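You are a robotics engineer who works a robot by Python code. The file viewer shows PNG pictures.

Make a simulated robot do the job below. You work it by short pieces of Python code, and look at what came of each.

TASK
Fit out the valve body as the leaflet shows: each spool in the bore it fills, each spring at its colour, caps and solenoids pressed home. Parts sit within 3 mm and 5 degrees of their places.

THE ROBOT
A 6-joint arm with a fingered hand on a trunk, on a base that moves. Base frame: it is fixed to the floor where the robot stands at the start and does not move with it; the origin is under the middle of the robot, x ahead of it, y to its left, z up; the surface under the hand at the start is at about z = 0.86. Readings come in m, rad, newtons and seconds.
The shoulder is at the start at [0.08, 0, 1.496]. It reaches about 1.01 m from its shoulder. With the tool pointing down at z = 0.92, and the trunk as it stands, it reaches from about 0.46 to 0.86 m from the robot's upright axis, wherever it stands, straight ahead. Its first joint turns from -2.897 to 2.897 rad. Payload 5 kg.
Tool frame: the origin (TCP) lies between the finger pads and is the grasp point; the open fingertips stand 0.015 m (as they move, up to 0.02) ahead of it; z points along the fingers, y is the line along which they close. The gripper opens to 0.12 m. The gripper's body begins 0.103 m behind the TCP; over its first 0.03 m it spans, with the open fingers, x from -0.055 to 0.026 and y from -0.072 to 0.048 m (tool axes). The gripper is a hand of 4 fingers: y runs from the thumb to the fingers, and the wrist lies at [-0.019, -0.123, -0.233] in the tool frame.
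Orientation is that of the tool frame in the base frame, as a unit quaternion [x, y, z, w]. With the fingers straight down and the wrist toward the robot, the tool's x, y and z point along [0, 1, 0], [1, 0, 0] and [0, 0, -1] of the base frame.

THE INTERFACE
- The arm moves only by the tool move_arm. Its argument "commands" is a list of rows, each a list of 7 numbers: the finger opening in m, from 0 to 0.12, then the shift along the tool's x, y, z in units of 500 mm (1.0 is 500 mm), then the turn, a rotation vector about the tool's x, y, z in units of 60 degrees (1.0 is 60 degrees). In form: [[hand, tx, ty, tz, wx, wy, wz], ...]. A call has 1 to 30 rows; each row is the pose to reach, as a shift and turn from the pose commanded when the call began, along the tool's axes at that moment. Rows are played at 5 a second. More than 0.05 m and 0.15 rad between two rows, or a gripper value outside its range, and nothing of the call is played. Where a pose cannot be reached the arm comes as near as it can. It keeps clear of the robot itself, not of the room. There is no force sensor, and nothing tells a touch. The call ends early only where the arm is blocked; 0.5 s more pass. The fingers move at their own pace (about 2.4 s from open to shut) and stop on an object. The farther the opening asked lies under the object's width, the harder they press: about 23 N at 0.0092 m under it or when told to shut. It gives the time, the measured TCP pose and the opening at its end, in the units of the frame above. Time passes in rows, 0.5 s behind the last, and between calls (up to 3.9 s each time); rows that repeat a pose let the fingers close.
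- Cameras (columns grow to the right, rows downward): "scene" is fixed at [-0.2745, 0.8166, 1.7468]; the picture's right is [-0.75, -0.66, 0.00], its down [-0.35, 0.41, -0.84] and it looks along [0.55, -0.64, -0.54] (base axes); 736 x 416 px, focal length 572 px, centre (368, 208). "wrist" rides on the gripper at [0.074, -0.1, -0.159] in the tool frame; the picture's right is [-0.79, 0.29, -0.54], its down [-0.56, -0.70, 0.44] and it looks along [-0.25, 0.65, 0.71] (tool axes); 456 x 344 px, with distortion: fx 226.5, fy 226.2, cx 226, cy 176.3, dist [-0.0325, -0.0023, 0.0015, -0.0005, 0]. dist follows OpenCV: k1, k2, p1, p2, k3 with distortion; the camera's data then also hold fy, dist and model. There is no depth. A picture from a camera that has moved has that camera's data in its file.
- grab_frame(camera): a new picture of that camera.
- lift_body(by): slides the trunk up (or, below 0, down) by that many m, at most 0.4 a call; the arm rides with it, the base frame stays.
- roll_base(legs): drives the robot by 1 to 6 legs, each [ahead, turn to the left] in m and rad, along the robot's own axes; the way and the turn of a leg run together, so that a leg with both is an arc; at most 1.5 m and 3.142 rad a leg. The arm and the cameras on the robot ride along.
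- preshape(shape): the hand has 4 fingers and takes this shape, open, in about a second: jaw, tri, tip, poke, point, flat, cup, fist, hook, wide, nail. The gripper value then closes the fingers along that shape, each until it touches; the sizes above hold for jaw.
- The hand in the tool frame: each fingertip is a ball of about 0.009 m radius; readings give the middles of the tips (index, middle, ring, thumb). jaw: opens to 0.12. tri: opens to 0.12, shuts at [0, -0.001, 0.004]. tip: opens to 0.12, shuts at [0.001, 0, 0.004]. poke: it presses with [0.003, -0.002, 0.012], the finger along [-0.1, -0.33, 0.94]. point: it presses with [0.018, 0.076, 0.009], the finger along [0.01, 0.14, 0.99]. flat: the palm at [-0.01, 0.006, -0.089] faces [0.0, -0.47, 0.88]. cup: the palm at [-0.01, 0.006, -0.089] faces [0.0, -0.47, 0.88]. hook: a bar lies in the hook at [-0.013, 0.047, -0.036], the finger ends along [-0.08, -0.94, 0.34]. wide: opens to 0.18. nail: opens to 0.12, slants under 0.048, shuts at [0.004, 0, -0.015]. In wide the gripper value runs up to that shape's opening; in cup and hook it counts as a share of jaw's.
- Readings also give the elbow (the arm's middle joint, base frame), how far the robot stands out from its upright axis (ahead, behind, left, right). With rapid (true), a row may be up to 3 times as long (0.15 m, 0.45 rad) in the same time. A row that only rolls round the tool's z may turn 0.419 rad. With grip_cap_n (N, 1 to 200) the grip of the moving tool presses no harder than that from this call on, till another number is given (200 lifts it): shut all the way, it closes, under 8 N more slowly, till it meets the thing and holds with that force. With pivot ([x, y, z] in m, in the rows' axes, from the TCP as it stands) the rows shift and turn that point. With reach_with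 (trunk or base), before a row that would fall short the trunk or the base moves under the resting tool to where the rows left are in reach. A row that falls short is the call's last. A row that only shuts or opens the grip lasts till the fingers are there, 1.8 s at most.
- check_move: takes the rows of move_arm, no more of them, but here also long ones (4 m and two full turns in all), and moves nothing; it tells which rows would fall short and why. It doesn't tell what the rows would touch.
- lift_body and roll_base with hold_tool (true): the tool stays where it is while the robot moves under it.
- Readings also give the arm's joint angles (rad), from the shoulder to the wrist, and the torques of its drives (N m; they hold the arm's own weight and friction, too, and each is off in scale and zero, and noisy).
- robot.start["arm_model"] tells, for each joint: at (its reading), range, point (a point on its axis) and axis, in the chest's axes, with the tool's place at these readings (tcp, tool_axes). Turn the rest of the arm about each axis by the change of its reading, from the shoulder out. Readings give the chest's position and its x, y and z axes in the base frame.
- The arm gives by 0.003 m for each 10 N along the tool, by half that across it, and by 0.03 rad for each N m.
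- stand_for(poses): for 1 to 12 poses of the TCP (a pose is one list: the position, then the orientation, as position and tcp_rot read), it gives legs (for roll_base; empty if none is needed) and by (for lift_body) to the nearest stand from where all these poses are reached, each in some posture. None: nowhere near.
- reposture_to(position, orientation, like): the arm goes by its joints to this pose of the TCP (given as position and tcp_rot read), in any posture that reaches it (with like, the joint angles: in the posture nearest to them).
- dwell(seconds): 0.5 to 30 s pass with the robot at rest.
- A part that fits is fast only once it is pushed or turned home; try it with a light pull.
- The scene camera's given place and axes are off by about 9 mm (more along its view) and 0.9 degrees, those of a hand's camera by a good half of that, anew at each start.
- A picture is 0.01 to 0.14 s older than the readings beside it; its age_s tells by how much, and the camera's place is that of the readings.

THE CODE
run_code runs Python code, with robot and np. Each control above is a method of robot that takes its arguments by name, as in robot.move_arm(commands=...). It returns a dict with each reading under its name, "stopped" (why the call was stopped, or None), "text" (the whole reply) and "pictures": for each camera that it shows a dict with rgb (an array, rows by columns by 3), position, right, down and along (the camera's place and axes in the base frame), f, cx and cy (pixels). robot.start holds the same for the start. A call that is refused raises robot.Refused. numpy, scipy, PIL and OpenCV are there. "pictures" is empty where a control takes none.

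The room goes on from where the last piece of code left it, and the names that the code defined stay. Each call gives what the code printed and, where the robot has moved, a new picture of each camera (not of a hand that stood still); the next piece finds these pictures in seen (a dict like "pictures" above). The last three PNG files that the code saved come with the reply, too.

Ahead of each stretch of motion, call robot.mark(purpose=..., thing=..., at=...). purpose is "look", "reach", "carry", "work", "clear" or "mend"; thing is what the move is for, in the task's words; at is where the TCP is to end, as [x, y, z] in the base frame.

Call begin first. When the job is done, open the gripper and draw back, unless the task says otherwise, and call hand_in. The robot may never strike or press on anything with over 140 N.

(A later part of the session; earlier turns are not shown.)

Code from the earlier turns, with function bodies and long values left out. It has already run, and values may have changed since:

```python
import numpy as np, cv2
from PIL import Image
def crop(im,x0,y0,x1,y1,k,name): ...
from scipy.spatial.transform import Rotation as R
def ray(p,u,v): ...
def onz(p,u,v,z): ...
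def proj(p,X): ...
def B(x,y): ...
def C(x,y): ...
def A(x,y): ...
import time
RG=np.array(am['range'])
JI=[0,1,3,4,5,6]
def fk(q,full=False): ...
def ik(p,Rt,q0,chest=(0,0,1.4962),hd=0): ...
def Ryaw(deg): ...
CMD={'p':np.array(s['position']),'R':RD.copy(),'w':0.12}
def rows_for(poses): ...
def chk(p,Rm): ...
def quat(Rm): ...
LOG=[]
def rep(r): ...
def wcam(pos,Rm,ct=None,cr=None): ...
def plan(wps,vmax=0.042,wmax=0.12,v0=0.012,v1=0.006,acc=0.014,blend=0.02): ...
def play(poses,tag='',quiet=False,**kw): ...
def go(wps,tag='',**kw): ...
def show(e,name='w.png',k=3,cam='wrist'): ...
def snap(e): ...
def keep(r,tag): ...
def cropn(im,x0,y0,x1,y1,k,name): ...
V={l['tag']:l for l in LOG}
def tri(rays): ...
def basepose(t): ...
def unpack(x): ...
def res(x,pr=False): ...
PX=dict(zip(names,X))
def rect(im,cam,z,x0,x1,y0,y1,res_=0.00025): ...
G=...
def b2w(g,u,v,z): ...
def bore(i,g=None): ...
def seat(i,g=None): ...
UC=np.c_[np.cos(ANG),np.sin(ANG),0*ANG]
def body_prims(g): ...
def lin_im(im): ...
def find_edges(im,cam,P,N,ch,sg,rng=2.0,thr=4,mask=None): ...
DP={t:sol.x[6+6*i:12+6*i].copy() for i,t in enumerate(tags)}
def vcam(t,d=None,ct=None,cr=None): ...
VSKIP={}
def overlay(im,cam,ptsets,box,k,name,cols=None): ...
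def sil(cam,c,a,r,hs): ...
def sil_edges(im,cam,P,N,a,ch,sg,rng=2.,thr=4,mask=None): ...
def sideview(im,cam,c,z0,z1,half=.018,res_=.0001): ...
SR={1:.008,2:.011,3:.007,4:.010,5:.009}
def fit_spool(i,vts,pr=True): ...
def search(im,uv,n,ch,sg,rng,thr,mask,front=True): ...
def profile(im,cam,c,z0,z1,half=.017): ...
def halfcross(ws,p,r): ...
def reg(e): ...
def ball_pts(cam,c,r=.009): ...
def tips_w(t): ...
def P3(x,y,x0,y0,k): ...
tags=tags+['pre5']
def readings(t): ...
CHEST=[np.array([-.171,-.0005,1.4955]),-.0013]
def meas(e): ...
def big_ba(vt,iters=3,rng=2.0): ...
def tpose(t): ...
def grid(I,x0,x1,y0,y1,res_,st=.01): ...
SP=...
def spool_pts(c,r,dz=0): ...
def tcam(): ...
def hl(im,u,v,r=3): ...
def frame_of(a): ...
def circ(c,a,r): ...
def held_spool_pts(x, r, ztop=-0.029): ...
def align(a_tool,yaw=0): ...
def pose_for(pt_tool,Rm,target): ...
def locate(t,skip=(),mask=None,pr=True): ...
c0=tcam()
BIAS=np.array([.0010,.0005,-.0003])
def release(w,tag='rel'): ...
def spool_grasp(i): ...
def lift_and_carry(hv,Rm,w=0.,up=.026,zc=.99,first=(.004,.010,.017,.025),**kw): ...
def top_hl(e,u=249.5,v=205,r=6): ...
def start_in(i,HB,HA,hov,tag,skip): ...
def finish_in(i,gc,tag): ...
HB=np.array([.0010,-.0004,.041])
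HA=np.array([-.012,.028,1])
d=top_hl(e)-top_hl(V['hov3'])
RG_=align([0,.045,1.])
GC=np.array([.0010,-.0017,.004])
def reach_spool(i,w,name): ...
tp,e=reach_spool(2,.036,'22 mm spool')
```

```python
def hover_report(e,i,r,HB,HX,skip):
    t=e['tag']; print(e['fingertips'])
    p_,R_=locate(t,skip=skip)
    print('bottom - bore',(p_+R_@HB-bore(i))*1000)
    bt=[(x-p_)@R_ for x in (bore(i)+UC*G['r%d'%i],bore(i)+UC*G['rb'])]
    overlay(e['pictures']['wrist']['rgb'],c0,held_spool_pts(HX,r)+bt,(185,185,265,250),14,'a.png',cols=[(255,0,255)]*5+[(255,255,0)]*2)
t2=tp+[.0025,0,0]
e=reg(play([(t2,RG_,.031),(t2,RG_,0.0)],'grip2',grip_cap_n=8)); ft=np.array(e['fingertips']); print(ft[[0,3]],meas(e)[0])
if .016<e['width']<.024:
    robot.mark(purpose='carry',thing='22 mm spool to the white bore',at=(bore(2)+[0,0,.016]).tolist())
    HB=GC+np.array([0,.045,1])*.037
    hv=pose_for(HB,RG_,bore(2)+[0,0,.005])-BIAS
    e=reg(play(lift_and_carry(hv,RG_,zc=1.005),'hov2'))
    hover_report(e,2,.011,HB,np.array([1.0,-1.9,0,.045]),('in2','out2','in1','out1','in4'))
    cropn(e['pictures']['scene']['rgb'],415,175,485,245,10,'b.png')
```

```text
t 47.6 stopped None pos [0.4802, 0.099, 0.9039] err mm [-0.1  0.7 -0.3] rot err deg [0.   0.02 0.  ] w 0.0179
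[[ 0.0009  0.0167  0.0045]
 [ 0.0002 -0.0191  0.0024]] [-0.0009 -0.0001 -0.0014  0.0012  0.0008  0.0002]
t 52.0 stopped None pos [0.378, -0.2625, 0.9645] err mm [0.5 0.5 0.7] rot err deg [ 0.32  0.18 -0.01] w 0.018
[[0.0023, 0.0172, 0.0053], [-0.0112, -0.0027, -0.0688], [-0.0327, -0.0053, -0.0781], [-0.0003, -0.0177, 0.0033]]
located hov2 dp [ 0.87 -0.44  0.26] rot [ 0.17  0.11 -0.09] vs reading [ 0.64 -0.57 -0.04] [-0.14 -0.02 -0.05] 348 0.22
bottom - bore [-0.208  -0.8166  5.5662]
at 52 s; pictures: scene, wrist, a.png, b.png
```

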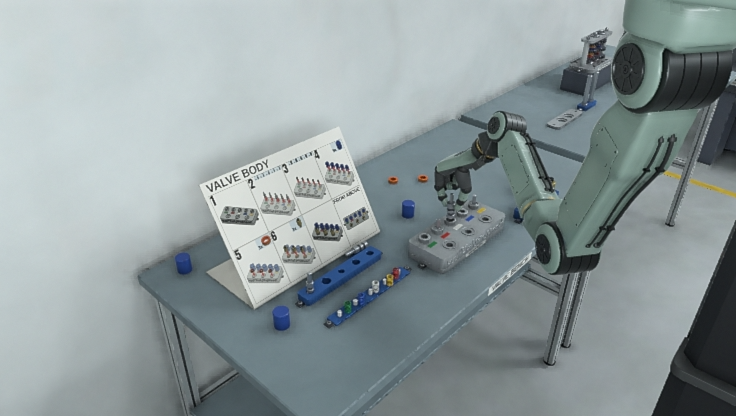

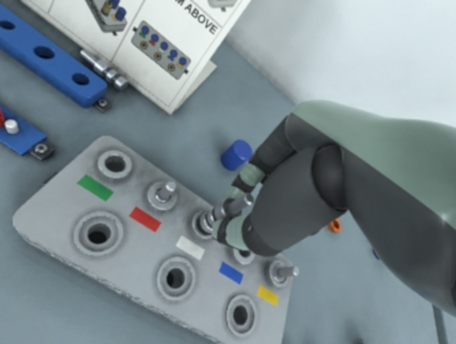

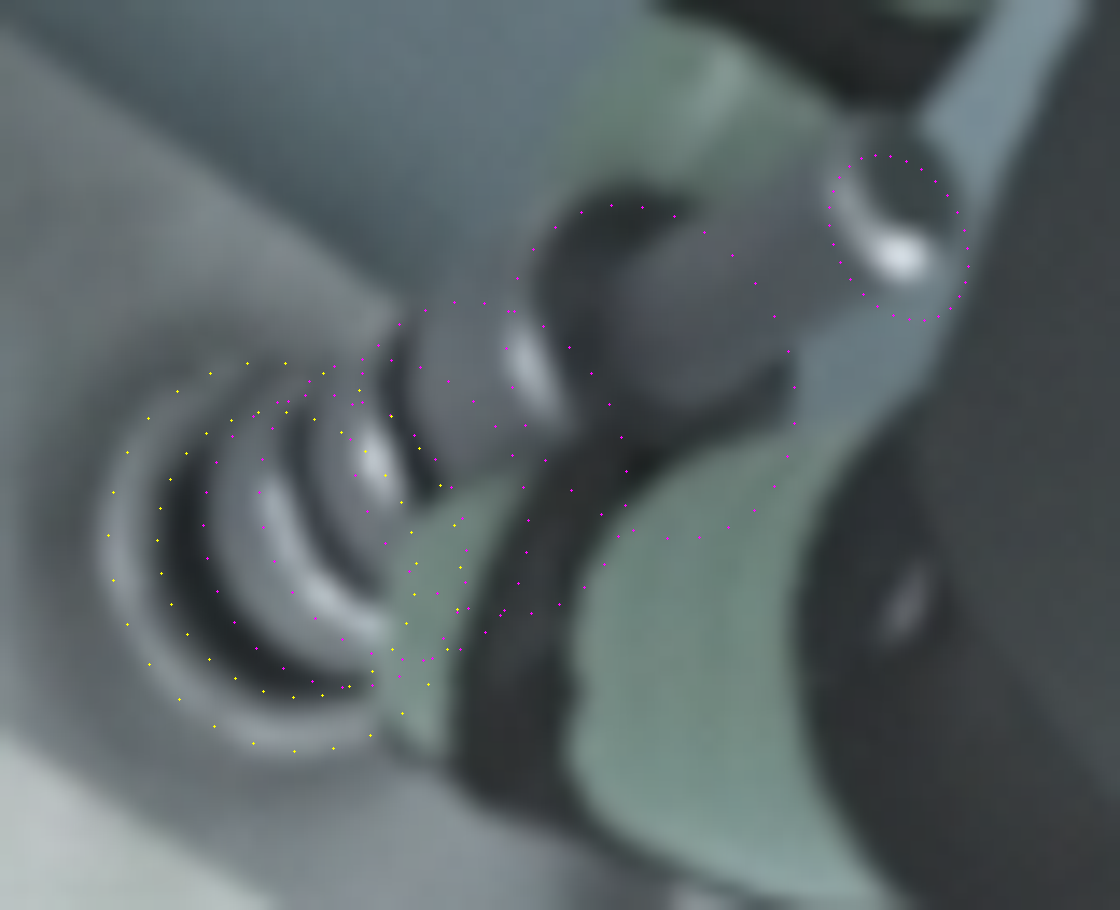

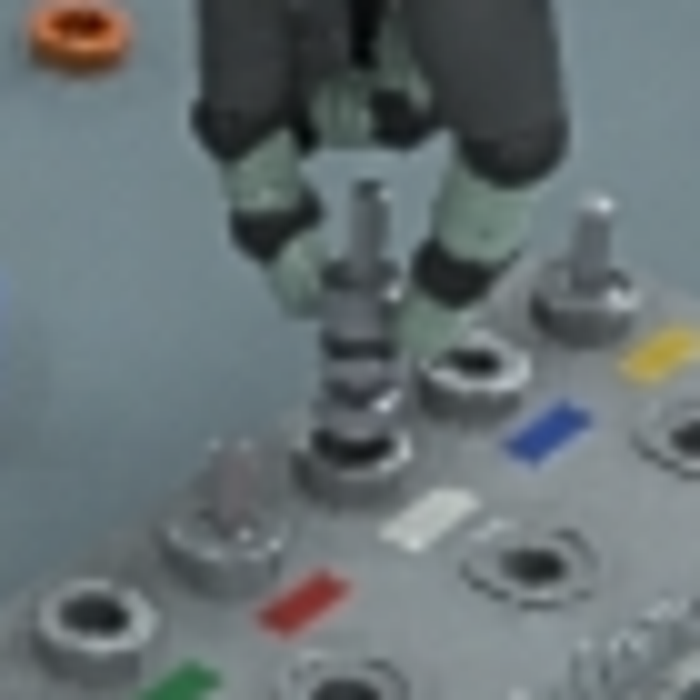

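```python
def insert(i,HB,HA,gc,hov,tag,skip):
    e=start_in(i,HB,HA,hov,tag+'a',skip)
    cropn(e['pictures']['wrist']['rgb'],185,185,265,250,8,'a.png')
    d=top_hl(e)-top_hl(V[hov])
    if d[0]<1.8 and DP[tag+'a'][2]<.0012:
        e=finish_in(i,gc,tag+'b'); print(top_hl(e),e['joint torques'])
        cropn(e['pictures']['wrist']['rgb'],185,185,265,250,8,'b.png'); return True
    return False
print(insert(2,np.array([.001,.0007,.041]),np.array([-.012,.027,1]),np.array([.0013,-.0005,.004]),'hov2','ins2',('in2','out2','in1','out1','in4')))
```

```text
t 53.3 stopped None pos [0.3778, -0.2626, 0.9534] err mm [ 1.6 -0.1  0.9] rot err deg [-0.28 -0.01  0.  ] w 0.018
located ins2a dp [ 0.95 -0.03  0.76] rot [-0.26 -0.04 -0.04] vs reading [ 0.32 -0.1  -0.08] [-0.04 -0.03 -0.09] 341 0.19
top highlight [249.3082 203.2178] [248.4966 202.9133] tips [[0.0015, 0.0174, 0.006], [-0.0003, -0.0177, 0.0033]] torque [-1.93, 18.8, 0.03, 10.71, 1.1, 1.14, -0.29] [-1.25, 17.26, 0.09, 11.16, 1.12, 0.89, -0.36]
t 54.6 stopped None pos [0.3772, -0.2626, 0.9336] err mm [ 0.9  0.9 -0.4] rot err deg [-0.2  -0.09  0.  ] w 0.018
[249.2243 202.9784] [-1.42, 16.75, 0.04, 10.83, 0.98, 0.79, -0.36]
True
at 55 s; pictures: scene, wrist, a.png, b.png
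```

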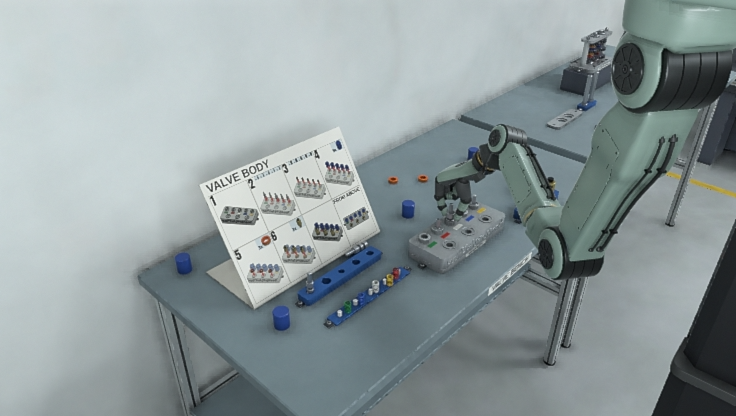

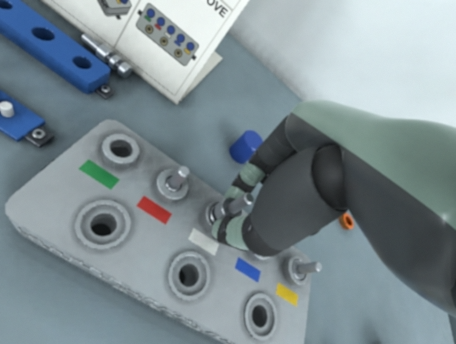

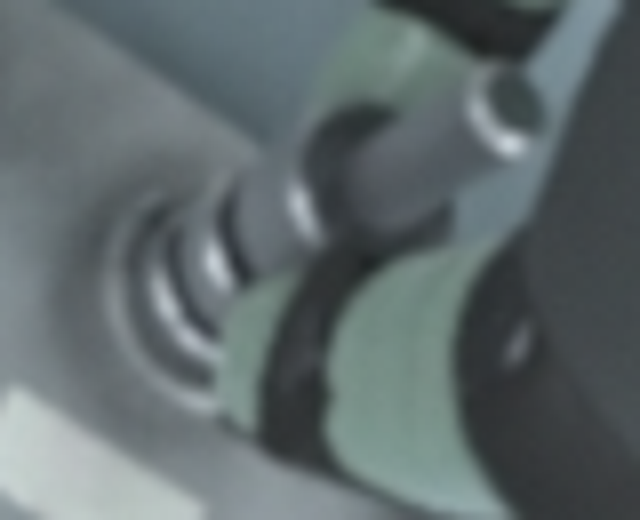

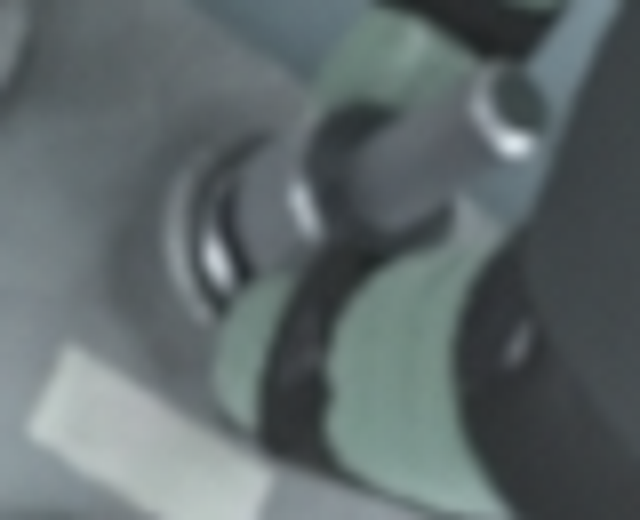

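```python
RG_=align([0,.035,1.]); GC=np.array([.0011,-.0012,.004]); BIAS=np.array([.0006,.0003,-.0004])
robot.mark(purpose='clear',thing='22 mm spool',at=(CMD['p']+[0,0,.045]).tolist())
e=reg(release(.035,'rel2'))
cropn(e['pictures']['wrist']['rgb'],185,185,265,250,7,'c.png')
tp,e=reach_spool(1,.03,'16 mm spool')
```

```text
t 59.9 stopped None pos [0.478, 0.1505, 0.9041] err mm [-1.5  2.1 -0.3] rot err deg [ 0.08  0.02 -0.  ] w 0.0302
[[0.0013, 0.0252, 0.005], [-0.0117, -0.0046, -0.0559], [-0.0334, -0.0084, -0.0645], [-0.0003, -0.0258, 0.0034]] [-0.0021  0.0018 -0.0001  0.0021 -0.0001  0.0007]
at 60 s; pictures: scene, wrist, c.png, a.png
```

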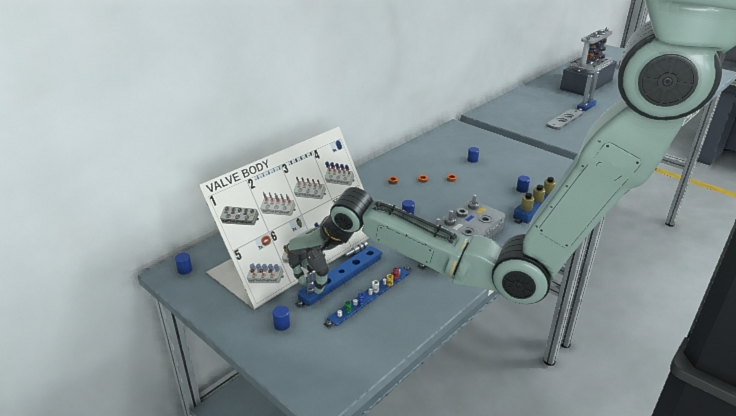

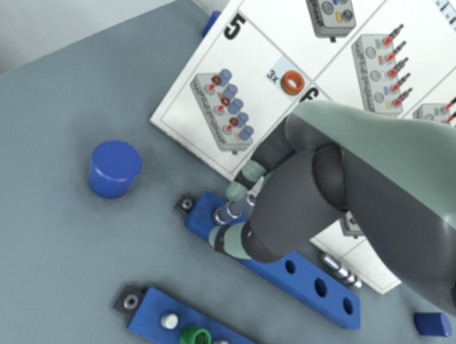

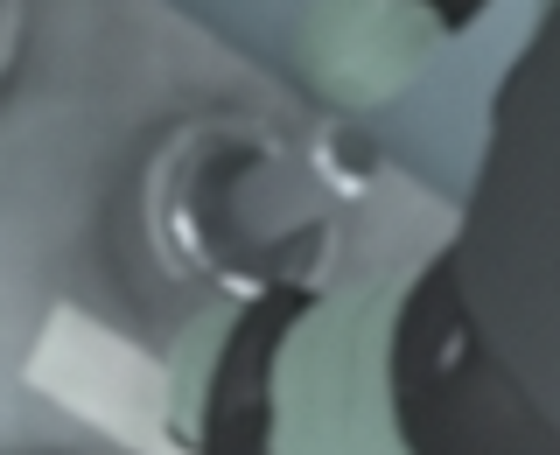

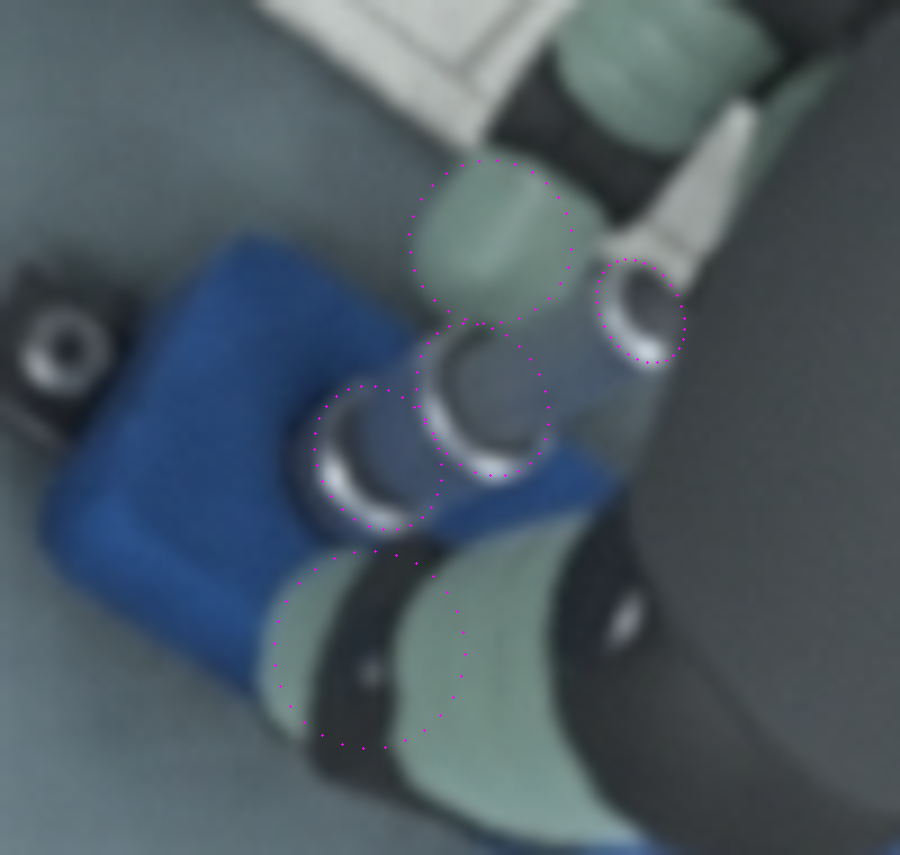

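```python
t2=tp+[.0018,-.0014,0]
e=reg(play([(t2,RG_,.025),(t2,RG_,0.0)],'grip1',grip_cap_n=8)); ft=np.array(e['fingertips']); print(ft[[0,3]],meas(e)[0])
if .008<e['width']<.018:
    robot.mark(purpose='carry',thing='16 mm spool to the blue bore',at=(bore(3)+[0,0,.016]).tolist())
    HB=np.array([.001,.0002,.041])
    hv=pose_for(HB,RG_,bore(3)+[0,0,.005])-BIAS
    e=reg(play(lift_and_carry(hv,RG_,zc=1.005),'hov1'))
    hover_report(e,3,.008,HB,np.array([1.0,-1.2,0,.035]),('in2','in3','out3','in1','in4'))
    cropn(e['pictures']['scene']['rgb'],425,170,495,240,10,'b.png')
```

```text
t 61.8 stopped None pos [0.4804, 0.1492, 0.9036] err mm [-0.9  2.2 -0.8] rot err deg [ 0.16 -0.06 -0.  ] w 0.0125
[[ 0.0018  0.0128  0.0052]
 [-0.0003 -0.0182  0.0025]] [-0.0014  0.0015 -0.0011  0.0018 -0.0015 -0.0004]
t 66.6 stopped None pos [0.3768, -0.3149, 0.9633] err mm [ 1.6  1.7 -0.6] rot err deg [0.08 0.02 0.16] w 0.0122
[[0.002, 0.0118, 0.0052], [-0.0113, -0.0032, -0.0694], [-0.0331, -0.0058, -0.0776], [-0.0003, -0.0182, 0.0025]]
located hov1 dp [ 0.81  0.18 -1.27] rot [-0.    0.14  0.04] vs reading [ 0.29 -1.26 -0.23] [-0.06  0.02 -0.09] 390 0.22
bottom - bore [ 0.1021 -0.1166  4.1296]
at 67 s; pictures: scene, wrist, a.png, b.png
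```

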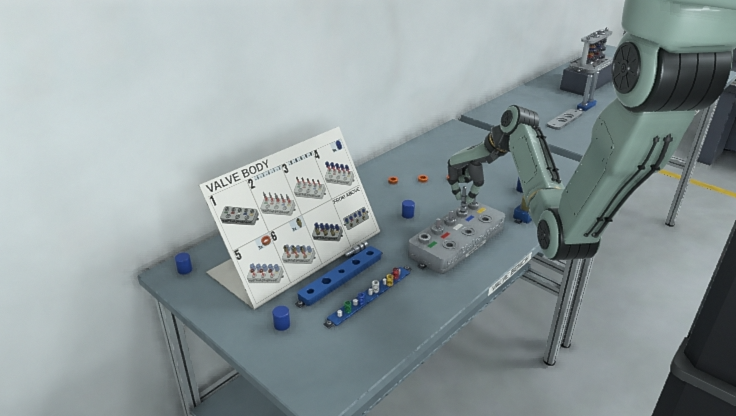

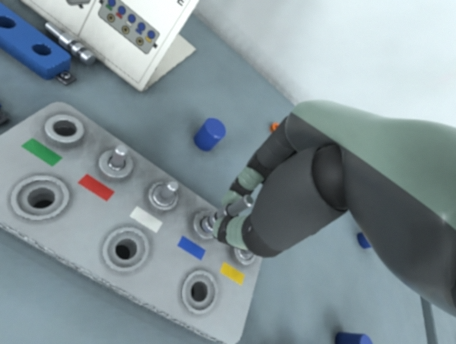

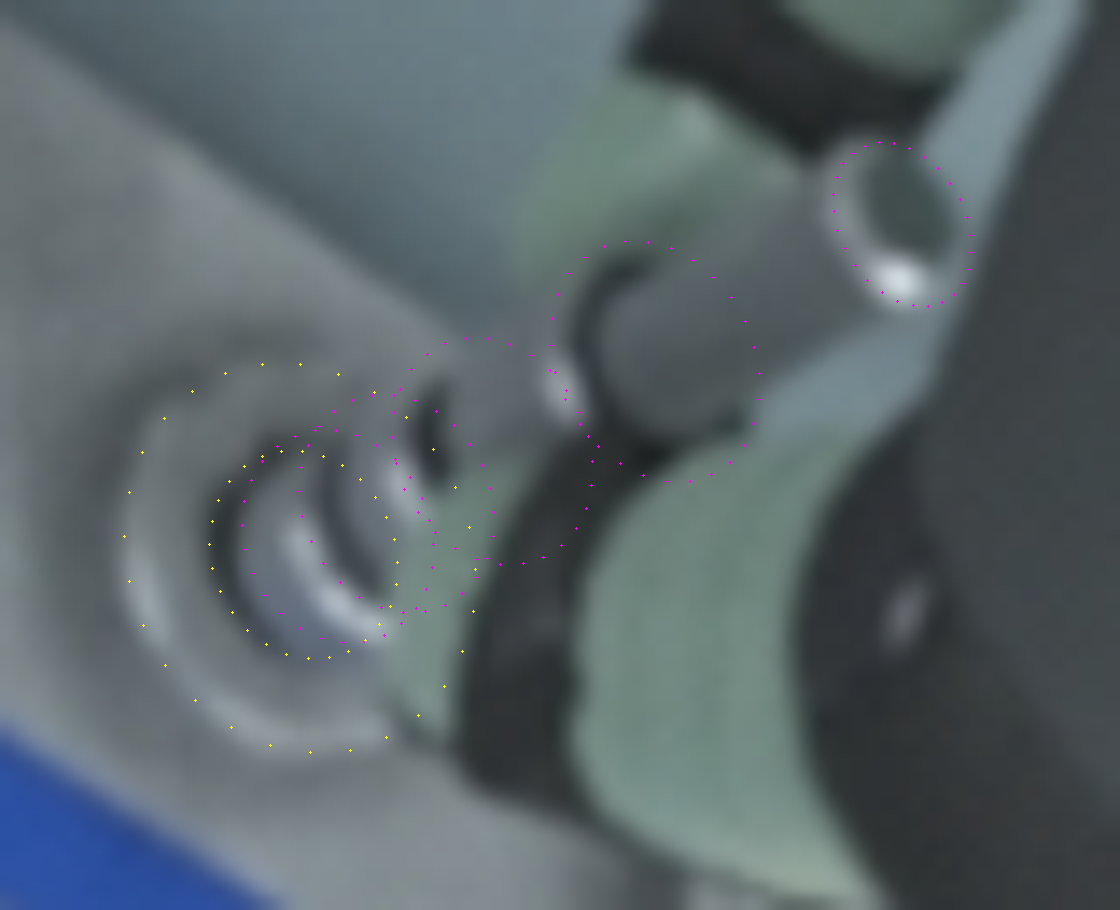

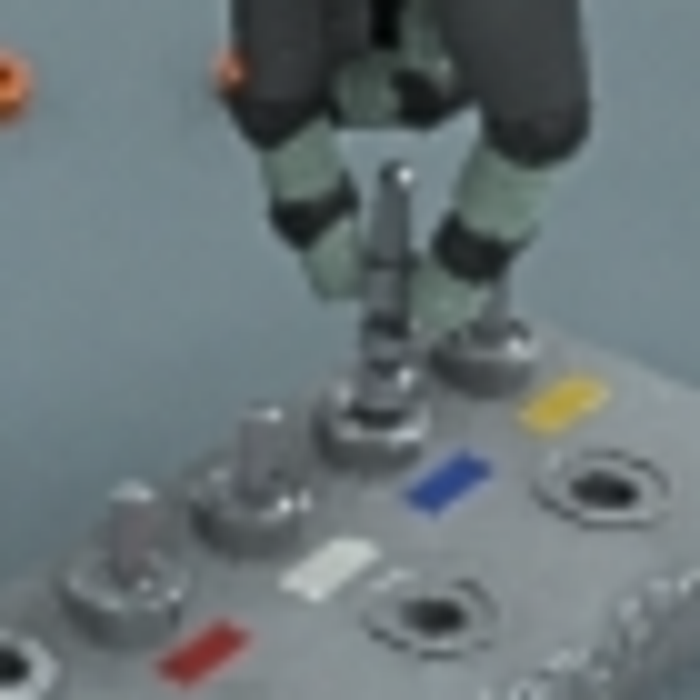

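```python
print(insert(3,np.array([.0009,-.0017,.041]),np.array([-.005,.018,1]),np.array([.0011,-.0024,.004]),'hov1','ins1',('in2','in3','out3','in1','in4')))
```

```text
t 67.9 stopped None pos [0.3776, -0.316, 0.9521] err mm [ 1.4  0.6 -0.4] rot err deg [ 0.04  0.1  -0.  ] w 0.0122
located ins1a dp [ 1.4  -0.03  0.14] rot [-0.03  0.1   0.03] vs reading [ 0.39 -0.78  0.05] [-0.06  0.05 -0.04] 387 0.22
top highlight [249.2145 205.0618] [249.287  205.5033] tips [[0.002, 0.0118, 0.0052], [-0.0003, -0.0182, 0.0025]] torque [-1.44, 19.37, -0.16, 10.81, 1.16, 0.79, -0.29] [-1.45, 18.76, -0.06, 10.92, 1.09, 0.86, -0.34]
t 69.2 stopped None pos [0.3775, -0.3171, 0.9333] err mm [ 1.4  0.  -0.7] rot err deg [-0.04  0.02  0.16] w 0.0122
[249.4276 205.9067] [-1.32, 18.72, 0.0, 10.76, 1.15, 0.87, -0.41]
True
at 69 s; pictures: scene, wrist, a.png, b.png
```

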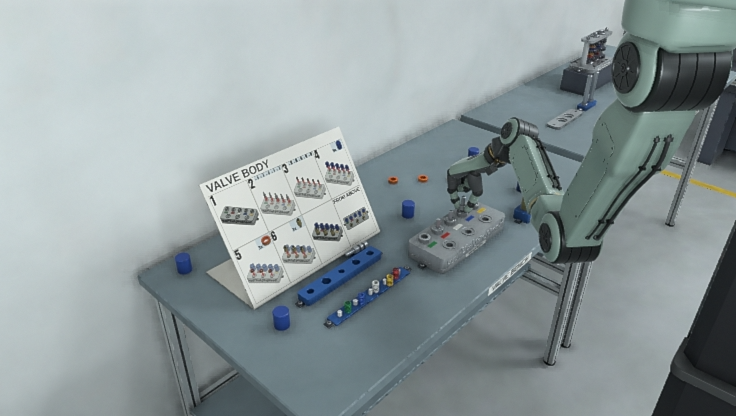

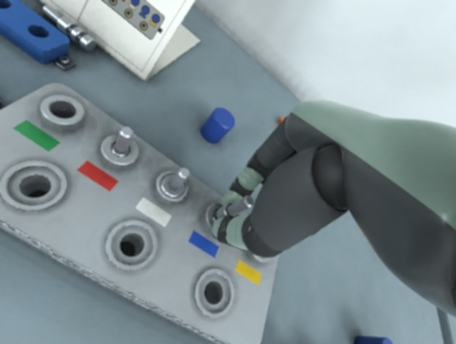

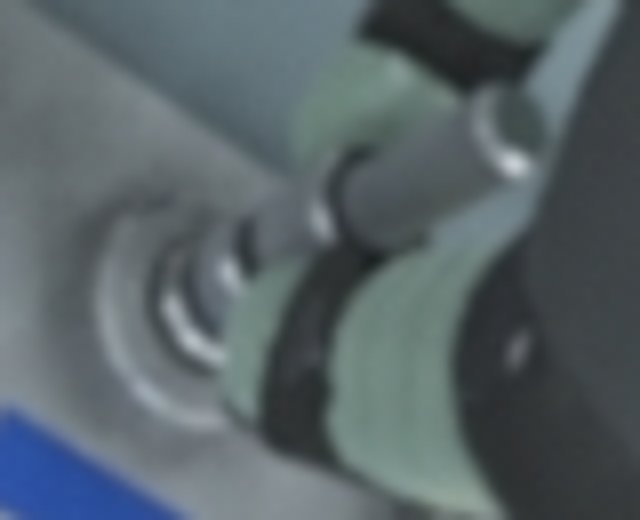

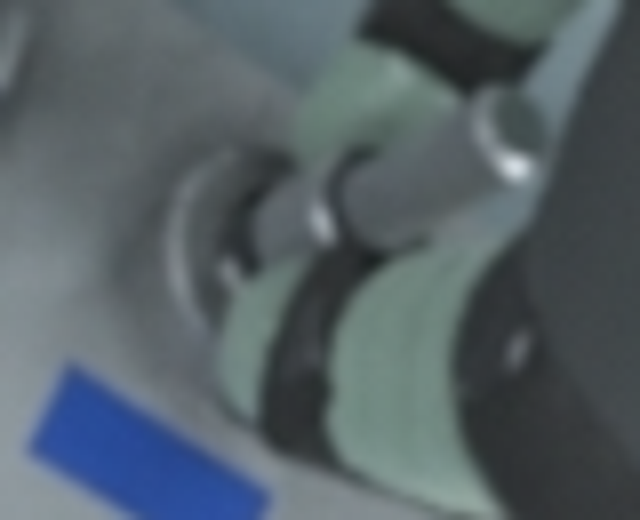

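```python
for t in ['ins3b','ins2b','ins1b']:
    locate(t,skip={'ins3b':('in1','out1','in4'),'ins2b':('in2','out2','in1','out1','in4'),'ins1b':('in2','in3','out3','in1','in4')}[t],pr=False)
for t in ['lift5']: VSKIP[t]=list(body_prims(G))
for k in ['lbr','ltr','x34','x23','b78','b67','b56']: pass
tags2=tags+['lift5','hov4','ins4a','ins4b','hov3','ins3a','ins3b','hov2','ins2a','ins2b','hov1','ins1a','ins1b']
t_=time.time(); big_ba(tags2,1); print(time.time()-t_)
for n in ['sp5','sp4','sp3','sp2','ring1','ring2','ring3','capA','lbr','rb','sb']: print(n,PX[n])
ims=[]
for t in ['lift5','hov3','hov2','pre1']:
    if t not in DP: DP[t]=meas(V[t])[0]
    ims.append(grid(rect(V[t]['pictures']['wrist']['rgb'],vcam(t),.870,.49,.545,-.10,0.0,.00015),.49,.545,-.10,0.0,.00015))
Image.fromarray(np.vstack([np.hstack(ims[:2]),np.hstack(ims[2:])])).save('a.png')
```

```text
start [ 0.01  0.2  -0.46] vs reading [ 0.16 -0.1  -0.36] [ 0.03 -0.06  0.04] 0 
afterroll [-0.19  0.29 -0.13] vs reading [0.9  0.52 0.77] [ 0.05 -0.02 -0.01] 98 0.21
look1 [0.72 2.26 0.05] vs reading [-0.34  0.65 -0.7 ] [ 0.04 -0.02  0.01] 526 0.19
look2 [ 0.2   0.37 -1.29] vs reading [-0.36  0.07  0.13] [-0.04 -0.01 -0.04] 374 0.2
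look3 [ 0.95  1.59 -0.59] vs reading [ 0.06 -0.38 -0.6 ] [-0.02  0.08  0.09] 24 0.2
pre5 [-0.03 -0.06  0.19] vs reading [-0.09 -0.11  0.32] [-0.05 -0.08  0.02] 0 
lift5 [-0.16 -0.85 -0.05] vs reading [-0.55  0.24  0.04] [ 0.04  0.02 -0.02] 0 
hov4 [0.62 0.67 0.38] vs reading [ 0.18  0.42 -0.01] [-0.02 -0.    0.07] 407 0.2
ins4a [ 0.46  1.42 -0.24] vs reading [-0.27 -0.18  0.19] [ 0.03  0.   -0.07] 396 0.19
ins4b [ 0.96  1.03 -0.9 ] vs reading [-0.61 -0.4  -0.04] [ 0.03 -0.01 -0.01] 384 0.22
hov3 [0.4  0.88 0.24] vs reading [0.57 0.4  0.13] [ 0.04 -0.   -0.02] 382 0.22
ins3a [ 0.63  0.2  -0.35] vs reading [-0.34 -0.14 -0.11] [-0.02  0.04  0.03] 371 0.25
ins3b [ 0.98 -0.4   0.59] vs reading [-0.14  0.18  0.55] [-0.03  0.04  0.06] 359 0.24
hov2 [ 0.71 -0.27  0.13] vs reading [ 0.48 -0.4  -0.17] [-0.05 -0.02  0.01] 348 0.2
ins2a [0.79 0.17 0.64] vs reading [ 0.15  0.09 -0.2 ] [ 0.02 -0.03 -0.03] 341 0.18
ins2b [0.52 0.41 0.97] vs reading [ 0.07 -0.06  0.69] [-0.05  0.   -0.04] 333 0.19
hov1 [ 0.54  0.54 -1.37] vs reading [ 0.02 -0.9  -0.32] [-0.02 -0.02 -0.04] 389 0.23
ins1a [1.12 0.32 0.03] vs reading [ 0.1  -0.44 -0.06] [-0.02  0.02  0.01] 387 0.23
ins1b [ 1.05  0.71 -0.39] vs reading [0.41 0.77 0.1 ] [ 0.05  0.05 -0.06] 367 0.3
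ct [ 0.0738 -0.1119 -0.1593] +- [0.6 1.  1.2] rot [0.41 0.13 0.27] +- [0.11 0.04 0.08]
{'bx': 376.48, 'by': -261.1, 'th': -40.09, 'd': 53.77, 'zb': 917.62, 'zt': 906.64, 'rb': 14.87, 'r0': 8.9, 'r1': 6.95, 'r2': 10.93, 'r3': 7.88, 'r4': 9.86, 'px': -25.68, 'pw': 5.81, 'pl': 14.76, 'sx': -57.58, 'sd': 79.69, 'rs': 18.71, 'zs': 909.38, 'rh': 8.85, 'zh': 906.48, 'sy': -0.0, 'py': 0.04}
11.022603273391724
sp5 [ 0.4713 -0.0503  0.9324]
sp4 [ 0.4738 -0.0001  0.9321]
sp3 [0.4749 0.0494 0.9333]
sp2 [0.4772 0.0996 0.9327]
ring1 [ 0.6717 -0.3942  0.8683]
ring2 [ 0.6123 -0.4663  0.8648]
ring3 [ 0.546  -0.5274  0.867 ]
capA [ 0.5245 -0.2756  0.8958]
lbr [ 0.526  -0.1565  0.8644]
rb [ 0.471  -0.082   0.8652]
sb [ 0.3761 -0.078   0.8665]
at 69 s; pictures: a.png
```

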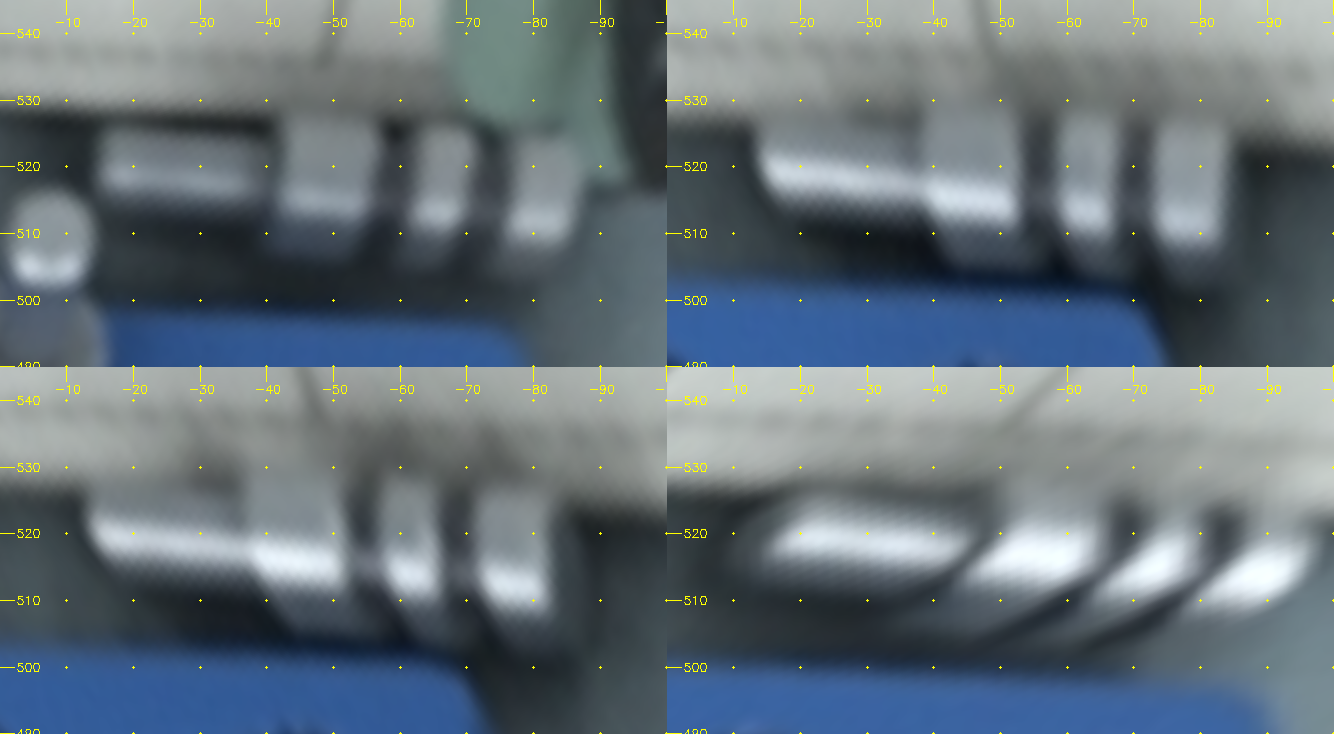

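```python
def lying_pts(top,bot,r=.009):
    a=(bot-top); L=np.linalg.norm(a); a=a/L
    u=np.cross(a,[0,0,1.]); u/=np.linalg.norm(u); v=np.cross(u,a)
    an=np.linspace(0,2*np.pi,40,endpoint=False)
    return [top+a*h+rr*(np.outer(np.cos(an),u)+np.outer(np.sin(an),v)) for h,rr in[(0,.005),(.026,r),(.041,r),(.0465,r),(.055,r),(.060,r),(.070,r)]]
def vis(cam,P,c,a):
    n=P-c; n-=np.outer(n@a,a); return P[np.sum(n*(cam['position']-P),1)>0]
def lying_overlay(ts,top,bot,name,k=9,half=(36,28)):
    ims=[]
    for t in ts:
        cam=vcam(t); c=proj(cam,(top+bot)/2)[0].astype(int); x0,y0=np.clip(c[0]-half[0],0,456-2*half[0]),np.clip(c[1]-half[1],0,344-2*half[1])
        a=(bot-top)/np.linalg.norm(bot-top)
        ims.append(overlay(V[t]['pictures']['wrist']['rgb'],cam,[vis(cam,P,top,a) for P in lying_pts(top,bot)],(x0,y0,x0+2*half[0],y0+2*half[1]),k,None))
    Image.fromarray(np.vstack([np.hstack(ims[i:i+2]) for i in range(0,len(ims),2)]) if len(ims)>1 else ims[0]).save(name)
LT=np.array([.5200,-.0140,.8700]); LB=np.array([.5148,-.0838,.8700])
lying_overlay(['lift5','ins1a','ins2b','pre1'],LT,LB,'a.png',10)
```

```text
at 69 s; pictures: a.png
```

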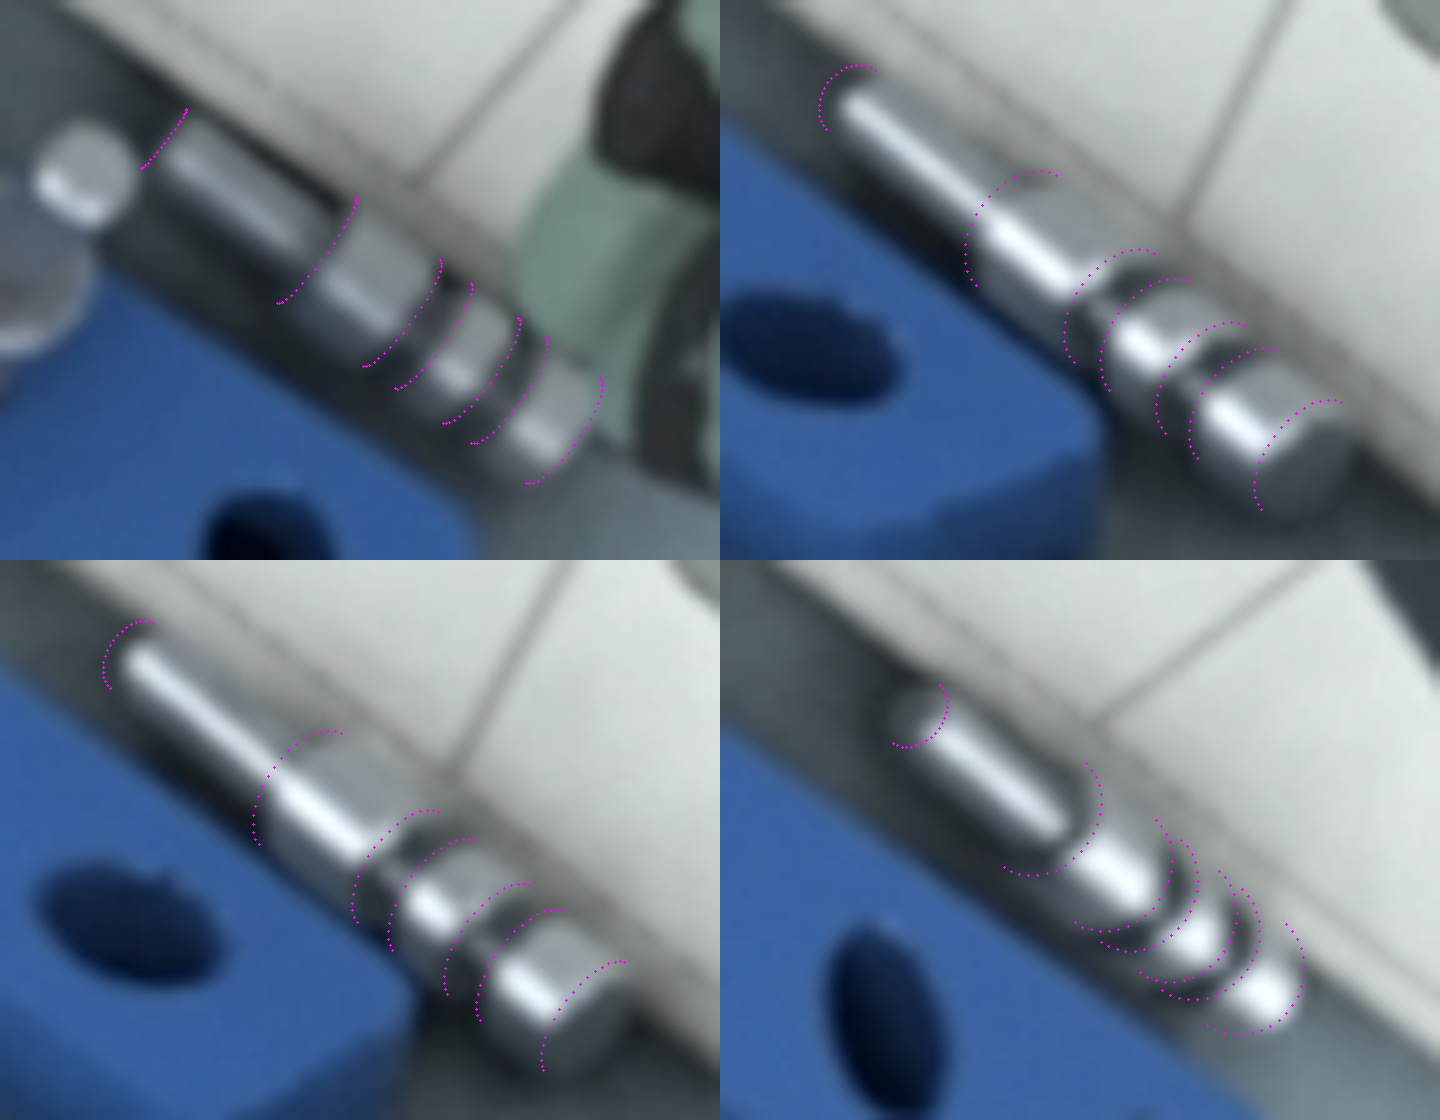

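```python
ZTAB=.860
LT=np.array([.5199,-.0148,.8693]); LB=np.array([.5147,-.0842,.8693]); LC=(LT+LB)/2
def Rlean(yaw,lean,tx=0.):
    # lean>0: hand leans to its +x side (camera side lower)
    return Ryaw(yaw)@R.from_euler('y',-lean,degrees=True).as_matrix()@R.from_euler('x',tx).as_matrix()
print(Rlean(0,45)@[0,0,-1.],Rlean(86,20)@[0,0,-1.])
CH=(-.1704,-.0005,1.4953)
qn=np.array(LOG[-1]['joint angles'])
def tst(n,p,Rm,q0=None):
    q,er=ik(p,Rm,qn if q0 is None else q0,CH); m=np.min(np.minimum(q-RG[:,0],RG[:,1]-q)[JI]); a,b,pts=fk(q,True)
    print('%14s'%n,'err %.4f margin %.2f'%(er,m),q[JI].round(2),'elbow',(pts[3]+CH).round(2),chk(p,Rm).split('\n')[0][:150])
for yw,ln in[(85.7,20),(85.7,25),(-94.3,-15),(-94.3,-25)]:
    for dz in(.005,.08): tst('end %d %d'%(yw,ln),LC+[0,0,dz],Rlean(yw,ln))
for yw in(0,-30,20):
    tst('tilt pick',[.475,-.19,.873],Rlean(yw,45)); tst('tilt place',[.477,.1,.905],Rlean(yw,-45)); tst('tilt place hi',[.477,.1,.94],Rlean(yw,-45))
    tst('tilt bore',[.38,-.154,.94],Rlean(yw,-45)); tst('tilt bore v2',[.38,-.154,.94],Rlean(yw,50));tst('tilt pick v2',[.475,-.19,.873],Rlean(yw,-40))
```

```text
[0.     0.7071 0.7071] [-0.3412  0.0239  0.9397]
     end 85 20 err 0.0000 margin 0.60 [ 0.3   0.49  1.04  0.72 -1.41 -1.99] elbow [ 0.12 -0.07  1.15] every row is in reach
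     end 85 20 err 0.0000 margin 0.43 [ 0.3   0.48  1.27  0.7  -1.58 -1.85] elbow [ 0.12 -0.07  1.15] every row is in reach
     end 85 25 err 0.0000 margin 0.65 [ 0.31  0.43  1.11  0.75 -1.36 -2.05] elbow [ 0.1  -0.06  1.14] every row is in reach
     end 85 25 err 0.0000 margin 0.48 [ 0.31  0.42  1.34  0.73 -1.53 -1.89] elbow [ 0.1  -0.06  1.14] every row is in reach
   end -94 -15 err 0.0000 margin 0.53 [-0.15  0.43  1.11 -0.69 -1.48  1.92] elbow [0.11 0.03 1.14] every row is in reach
   end -94 -15 err 0.0000 margin 0.35 [-0.15  0.43  1.34 -0.69 -1.65  1.78] elbow [0.11 0.03 1.14] every row is in reach
   end -94 -25 err 0.0000 margin 0.64 [-0.16  0.33  1.22 -0.75 -1.37  2.04] elbow [0.08 0.03 1.12] every row is in reach
   end -94 -25 err 0.0000 margin 0.47 [-0.16  0.33  1.45 -0.73 -1.53  1.89] elbow [0.07 0.03 1.12] every row is in reach
     tilt pick err 0.0000 margin 1.16 [ 0.09  0.17  1.37 -0.75 -0.84 -0.05] elbow [ 0.01 -0.01  1.1 ] every row is in reach
    tilt place err 0.0000 margin 0.97 [ 0.17  0.18  1.36  0.87 -1.04 -0.16] elbow [ 0.02 -0.02  1.1 ] every row is in reach
 tilt place hi err 0.0000 margin 0.90 [ 0.17  0.18  1.48  0.83 -1.11 -0.07] elbow [ 0.02 -0.02  1.1 ] every row is in reach
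     tilt bore err 0.0000 margin 0.45 [ 0.76  0.25  1.37  0.97 -1.56 -0.47] elbow [ 0.01 -0.1   1.11] every row is in reach
  tilt bore v2 err 0.0000 margin 0.75 [-0.04 -0.08  1.82 -0.81 -1.06 -0.12] elbow [-0.08 -0.    1.09] every row is in reach
  tilt pick v2 err 0.0000 margin 0.67 [ 0.68  0.57  0.71  0.96 -1.25 -0.75] elbow [ 0.11 -0.16  1.17] every row is in reach
     tilt pick err 0.0000 margin 0.76 [-0.01  0.43  0.99 -0.99 -1.25  0.51] elbow [0.11 0.   1.14] every row is in reach
    tilt place err 0.0000 margin 0.96 [-0.02 -0.02  1.61  0.29 -0.65  0.68] elbow [-0.06  0.    1.09] every row is in reach
 tilt place hi err 0.0000 margin 0.85 [-0.02 -0.02  1.72  0.26 -0.75  0.72] elbow [-0.06  0.    1.09] every row is in reach
     tilt bore err 0.0000 margin 0.84 [ 0.73 -0.03  1.72  0.83 -1.16 -0.06] elbow [-0.07 -0.02  1.09] every row is in reach
  tilt bore v2 err 0.0000 margin 0.49 [-0.12  0.17  1.52 -1.02 -1.52  0.29] elbow [0.02 0.01 1.1 ] every row is in reach
  tilt pick v2 err 0.0000 margin 1.08 [ 0.62  0.23  1.26  0.79 -0.93 -0.17] elbow [ 0.01 -0.08  1.11] every row is in reach
     tilt pick err 0.0000 margin 1.08 [ 0.22  0.07  1.49 -0.26 -0.62 -0.71] elbow [-0.02 -0.02  1.09] every row is in reach
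    tilt place err 0.0000 margin 0.71 [ 0.21  0.39  1.06  0.98 -1.29 -0.49] elbow [ 0.1  -0.04  1.13] every row is in reach
 tilt place hi err 0.0000 margin 0.65 [ 0.21  0.37  1.19  0.96 -1.36 -0.4 ] elbow [ 0.09 -0.04  1.13] every row is in reach
     tilt bore err 0.0000 margin 0.26 [ 0.72  0.46  1.06  0.95 -1.75 -0.73] elbow [ 0.07 -0.14  1.15] every row is in reach
  tilt bore v2 err 0.0000 margin 0.64 [ 0.13 -0.19  1.93 -0.39 -0.76 -0.65] elbow [-0.13  0.    1.09] every row is in reach
  tilt pick v2 err 0.0246 margin 0.17 [ 0.65  0.85  0.21  0.93 -1.31 -1.11] elbow [ 0.17 -0.2   1.26] would fall short: row 1 (row 1: the arm is stretched; short by 0.027 m and 0.122 rad; the last pose is in reach with the trunk moved by -0.2 m; with r
at 69 s; pictures: scene, wrist
```

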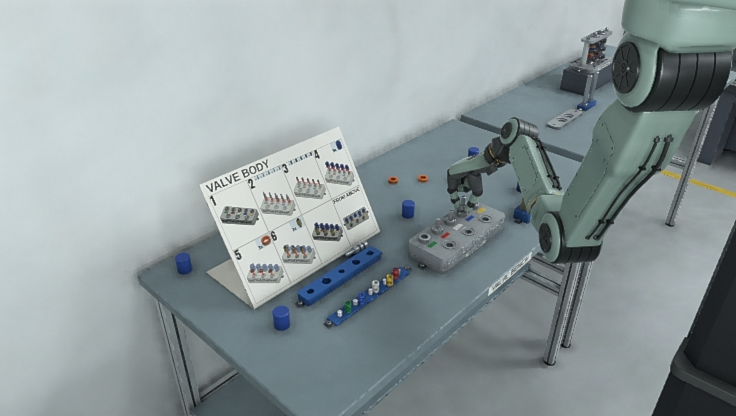

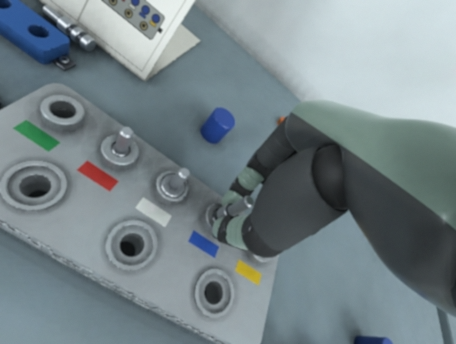

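```python
robot.mark(purpose='clear',thing='16 mm spool',at=(CMD['p']+[0,0,.045]).tolist())
e=reg(release(.03,'rel1'))
RE=Rlean(85.7,22,0.012); GE=np.array([.0005,-.001,.0045])
te=pose_for(GE,RE,np.r_[LC[:2],.8708])
robot.mark(purpose='mend',thing='fallen 18 mm spool',at=te.tolist())
p0=CMD['p'].copy()
e=reg(go([(p0+[0,0,.045],CMD['R'],.036),(te+[-.02,-.01,.075],RE,.086),(te+[-.003,0,.016],RE,.086)],'preE',blend=.025))
DP['preE']=meas(e)[0]; cam=vcam('preE'); print(e['fingertips'],DP['preE'])
a=(LB-LT)/np.linalg.norm(LB-LT)
overlay(e['pictures']['wrist']['rgb'],cam,[vis(cam,P,LT,a) for P in lying_pts(LT,LB)]+[ball_pts(cam,c) for c in tips_w('preE')[[0,3]]],(160,140,290,300),7,'a.png')
cropn(e['pictures']['scene']['rgb'],310,180,420,280,9,'b.png')
```

```text
t 75.1 stopped None pos [0.5143, -0.0473, 0.89] err mm [ 1.1  1.1 -1.1] rot err deg [-0.16  0.29  0.31] w 0.0871
[[-0.0003, 0.0524, 0.0055], [-0.0108, -0.004, -0.0549], [-0.0323, -0.0083, -0.0663], [0.0003, -0.0529, 0.0035]] [ 0.0006  0.0006 -0.001  -0.0024  0.0047  0.0052]
at 75 s; pictures: scene, wrist, a.png, b.png
```

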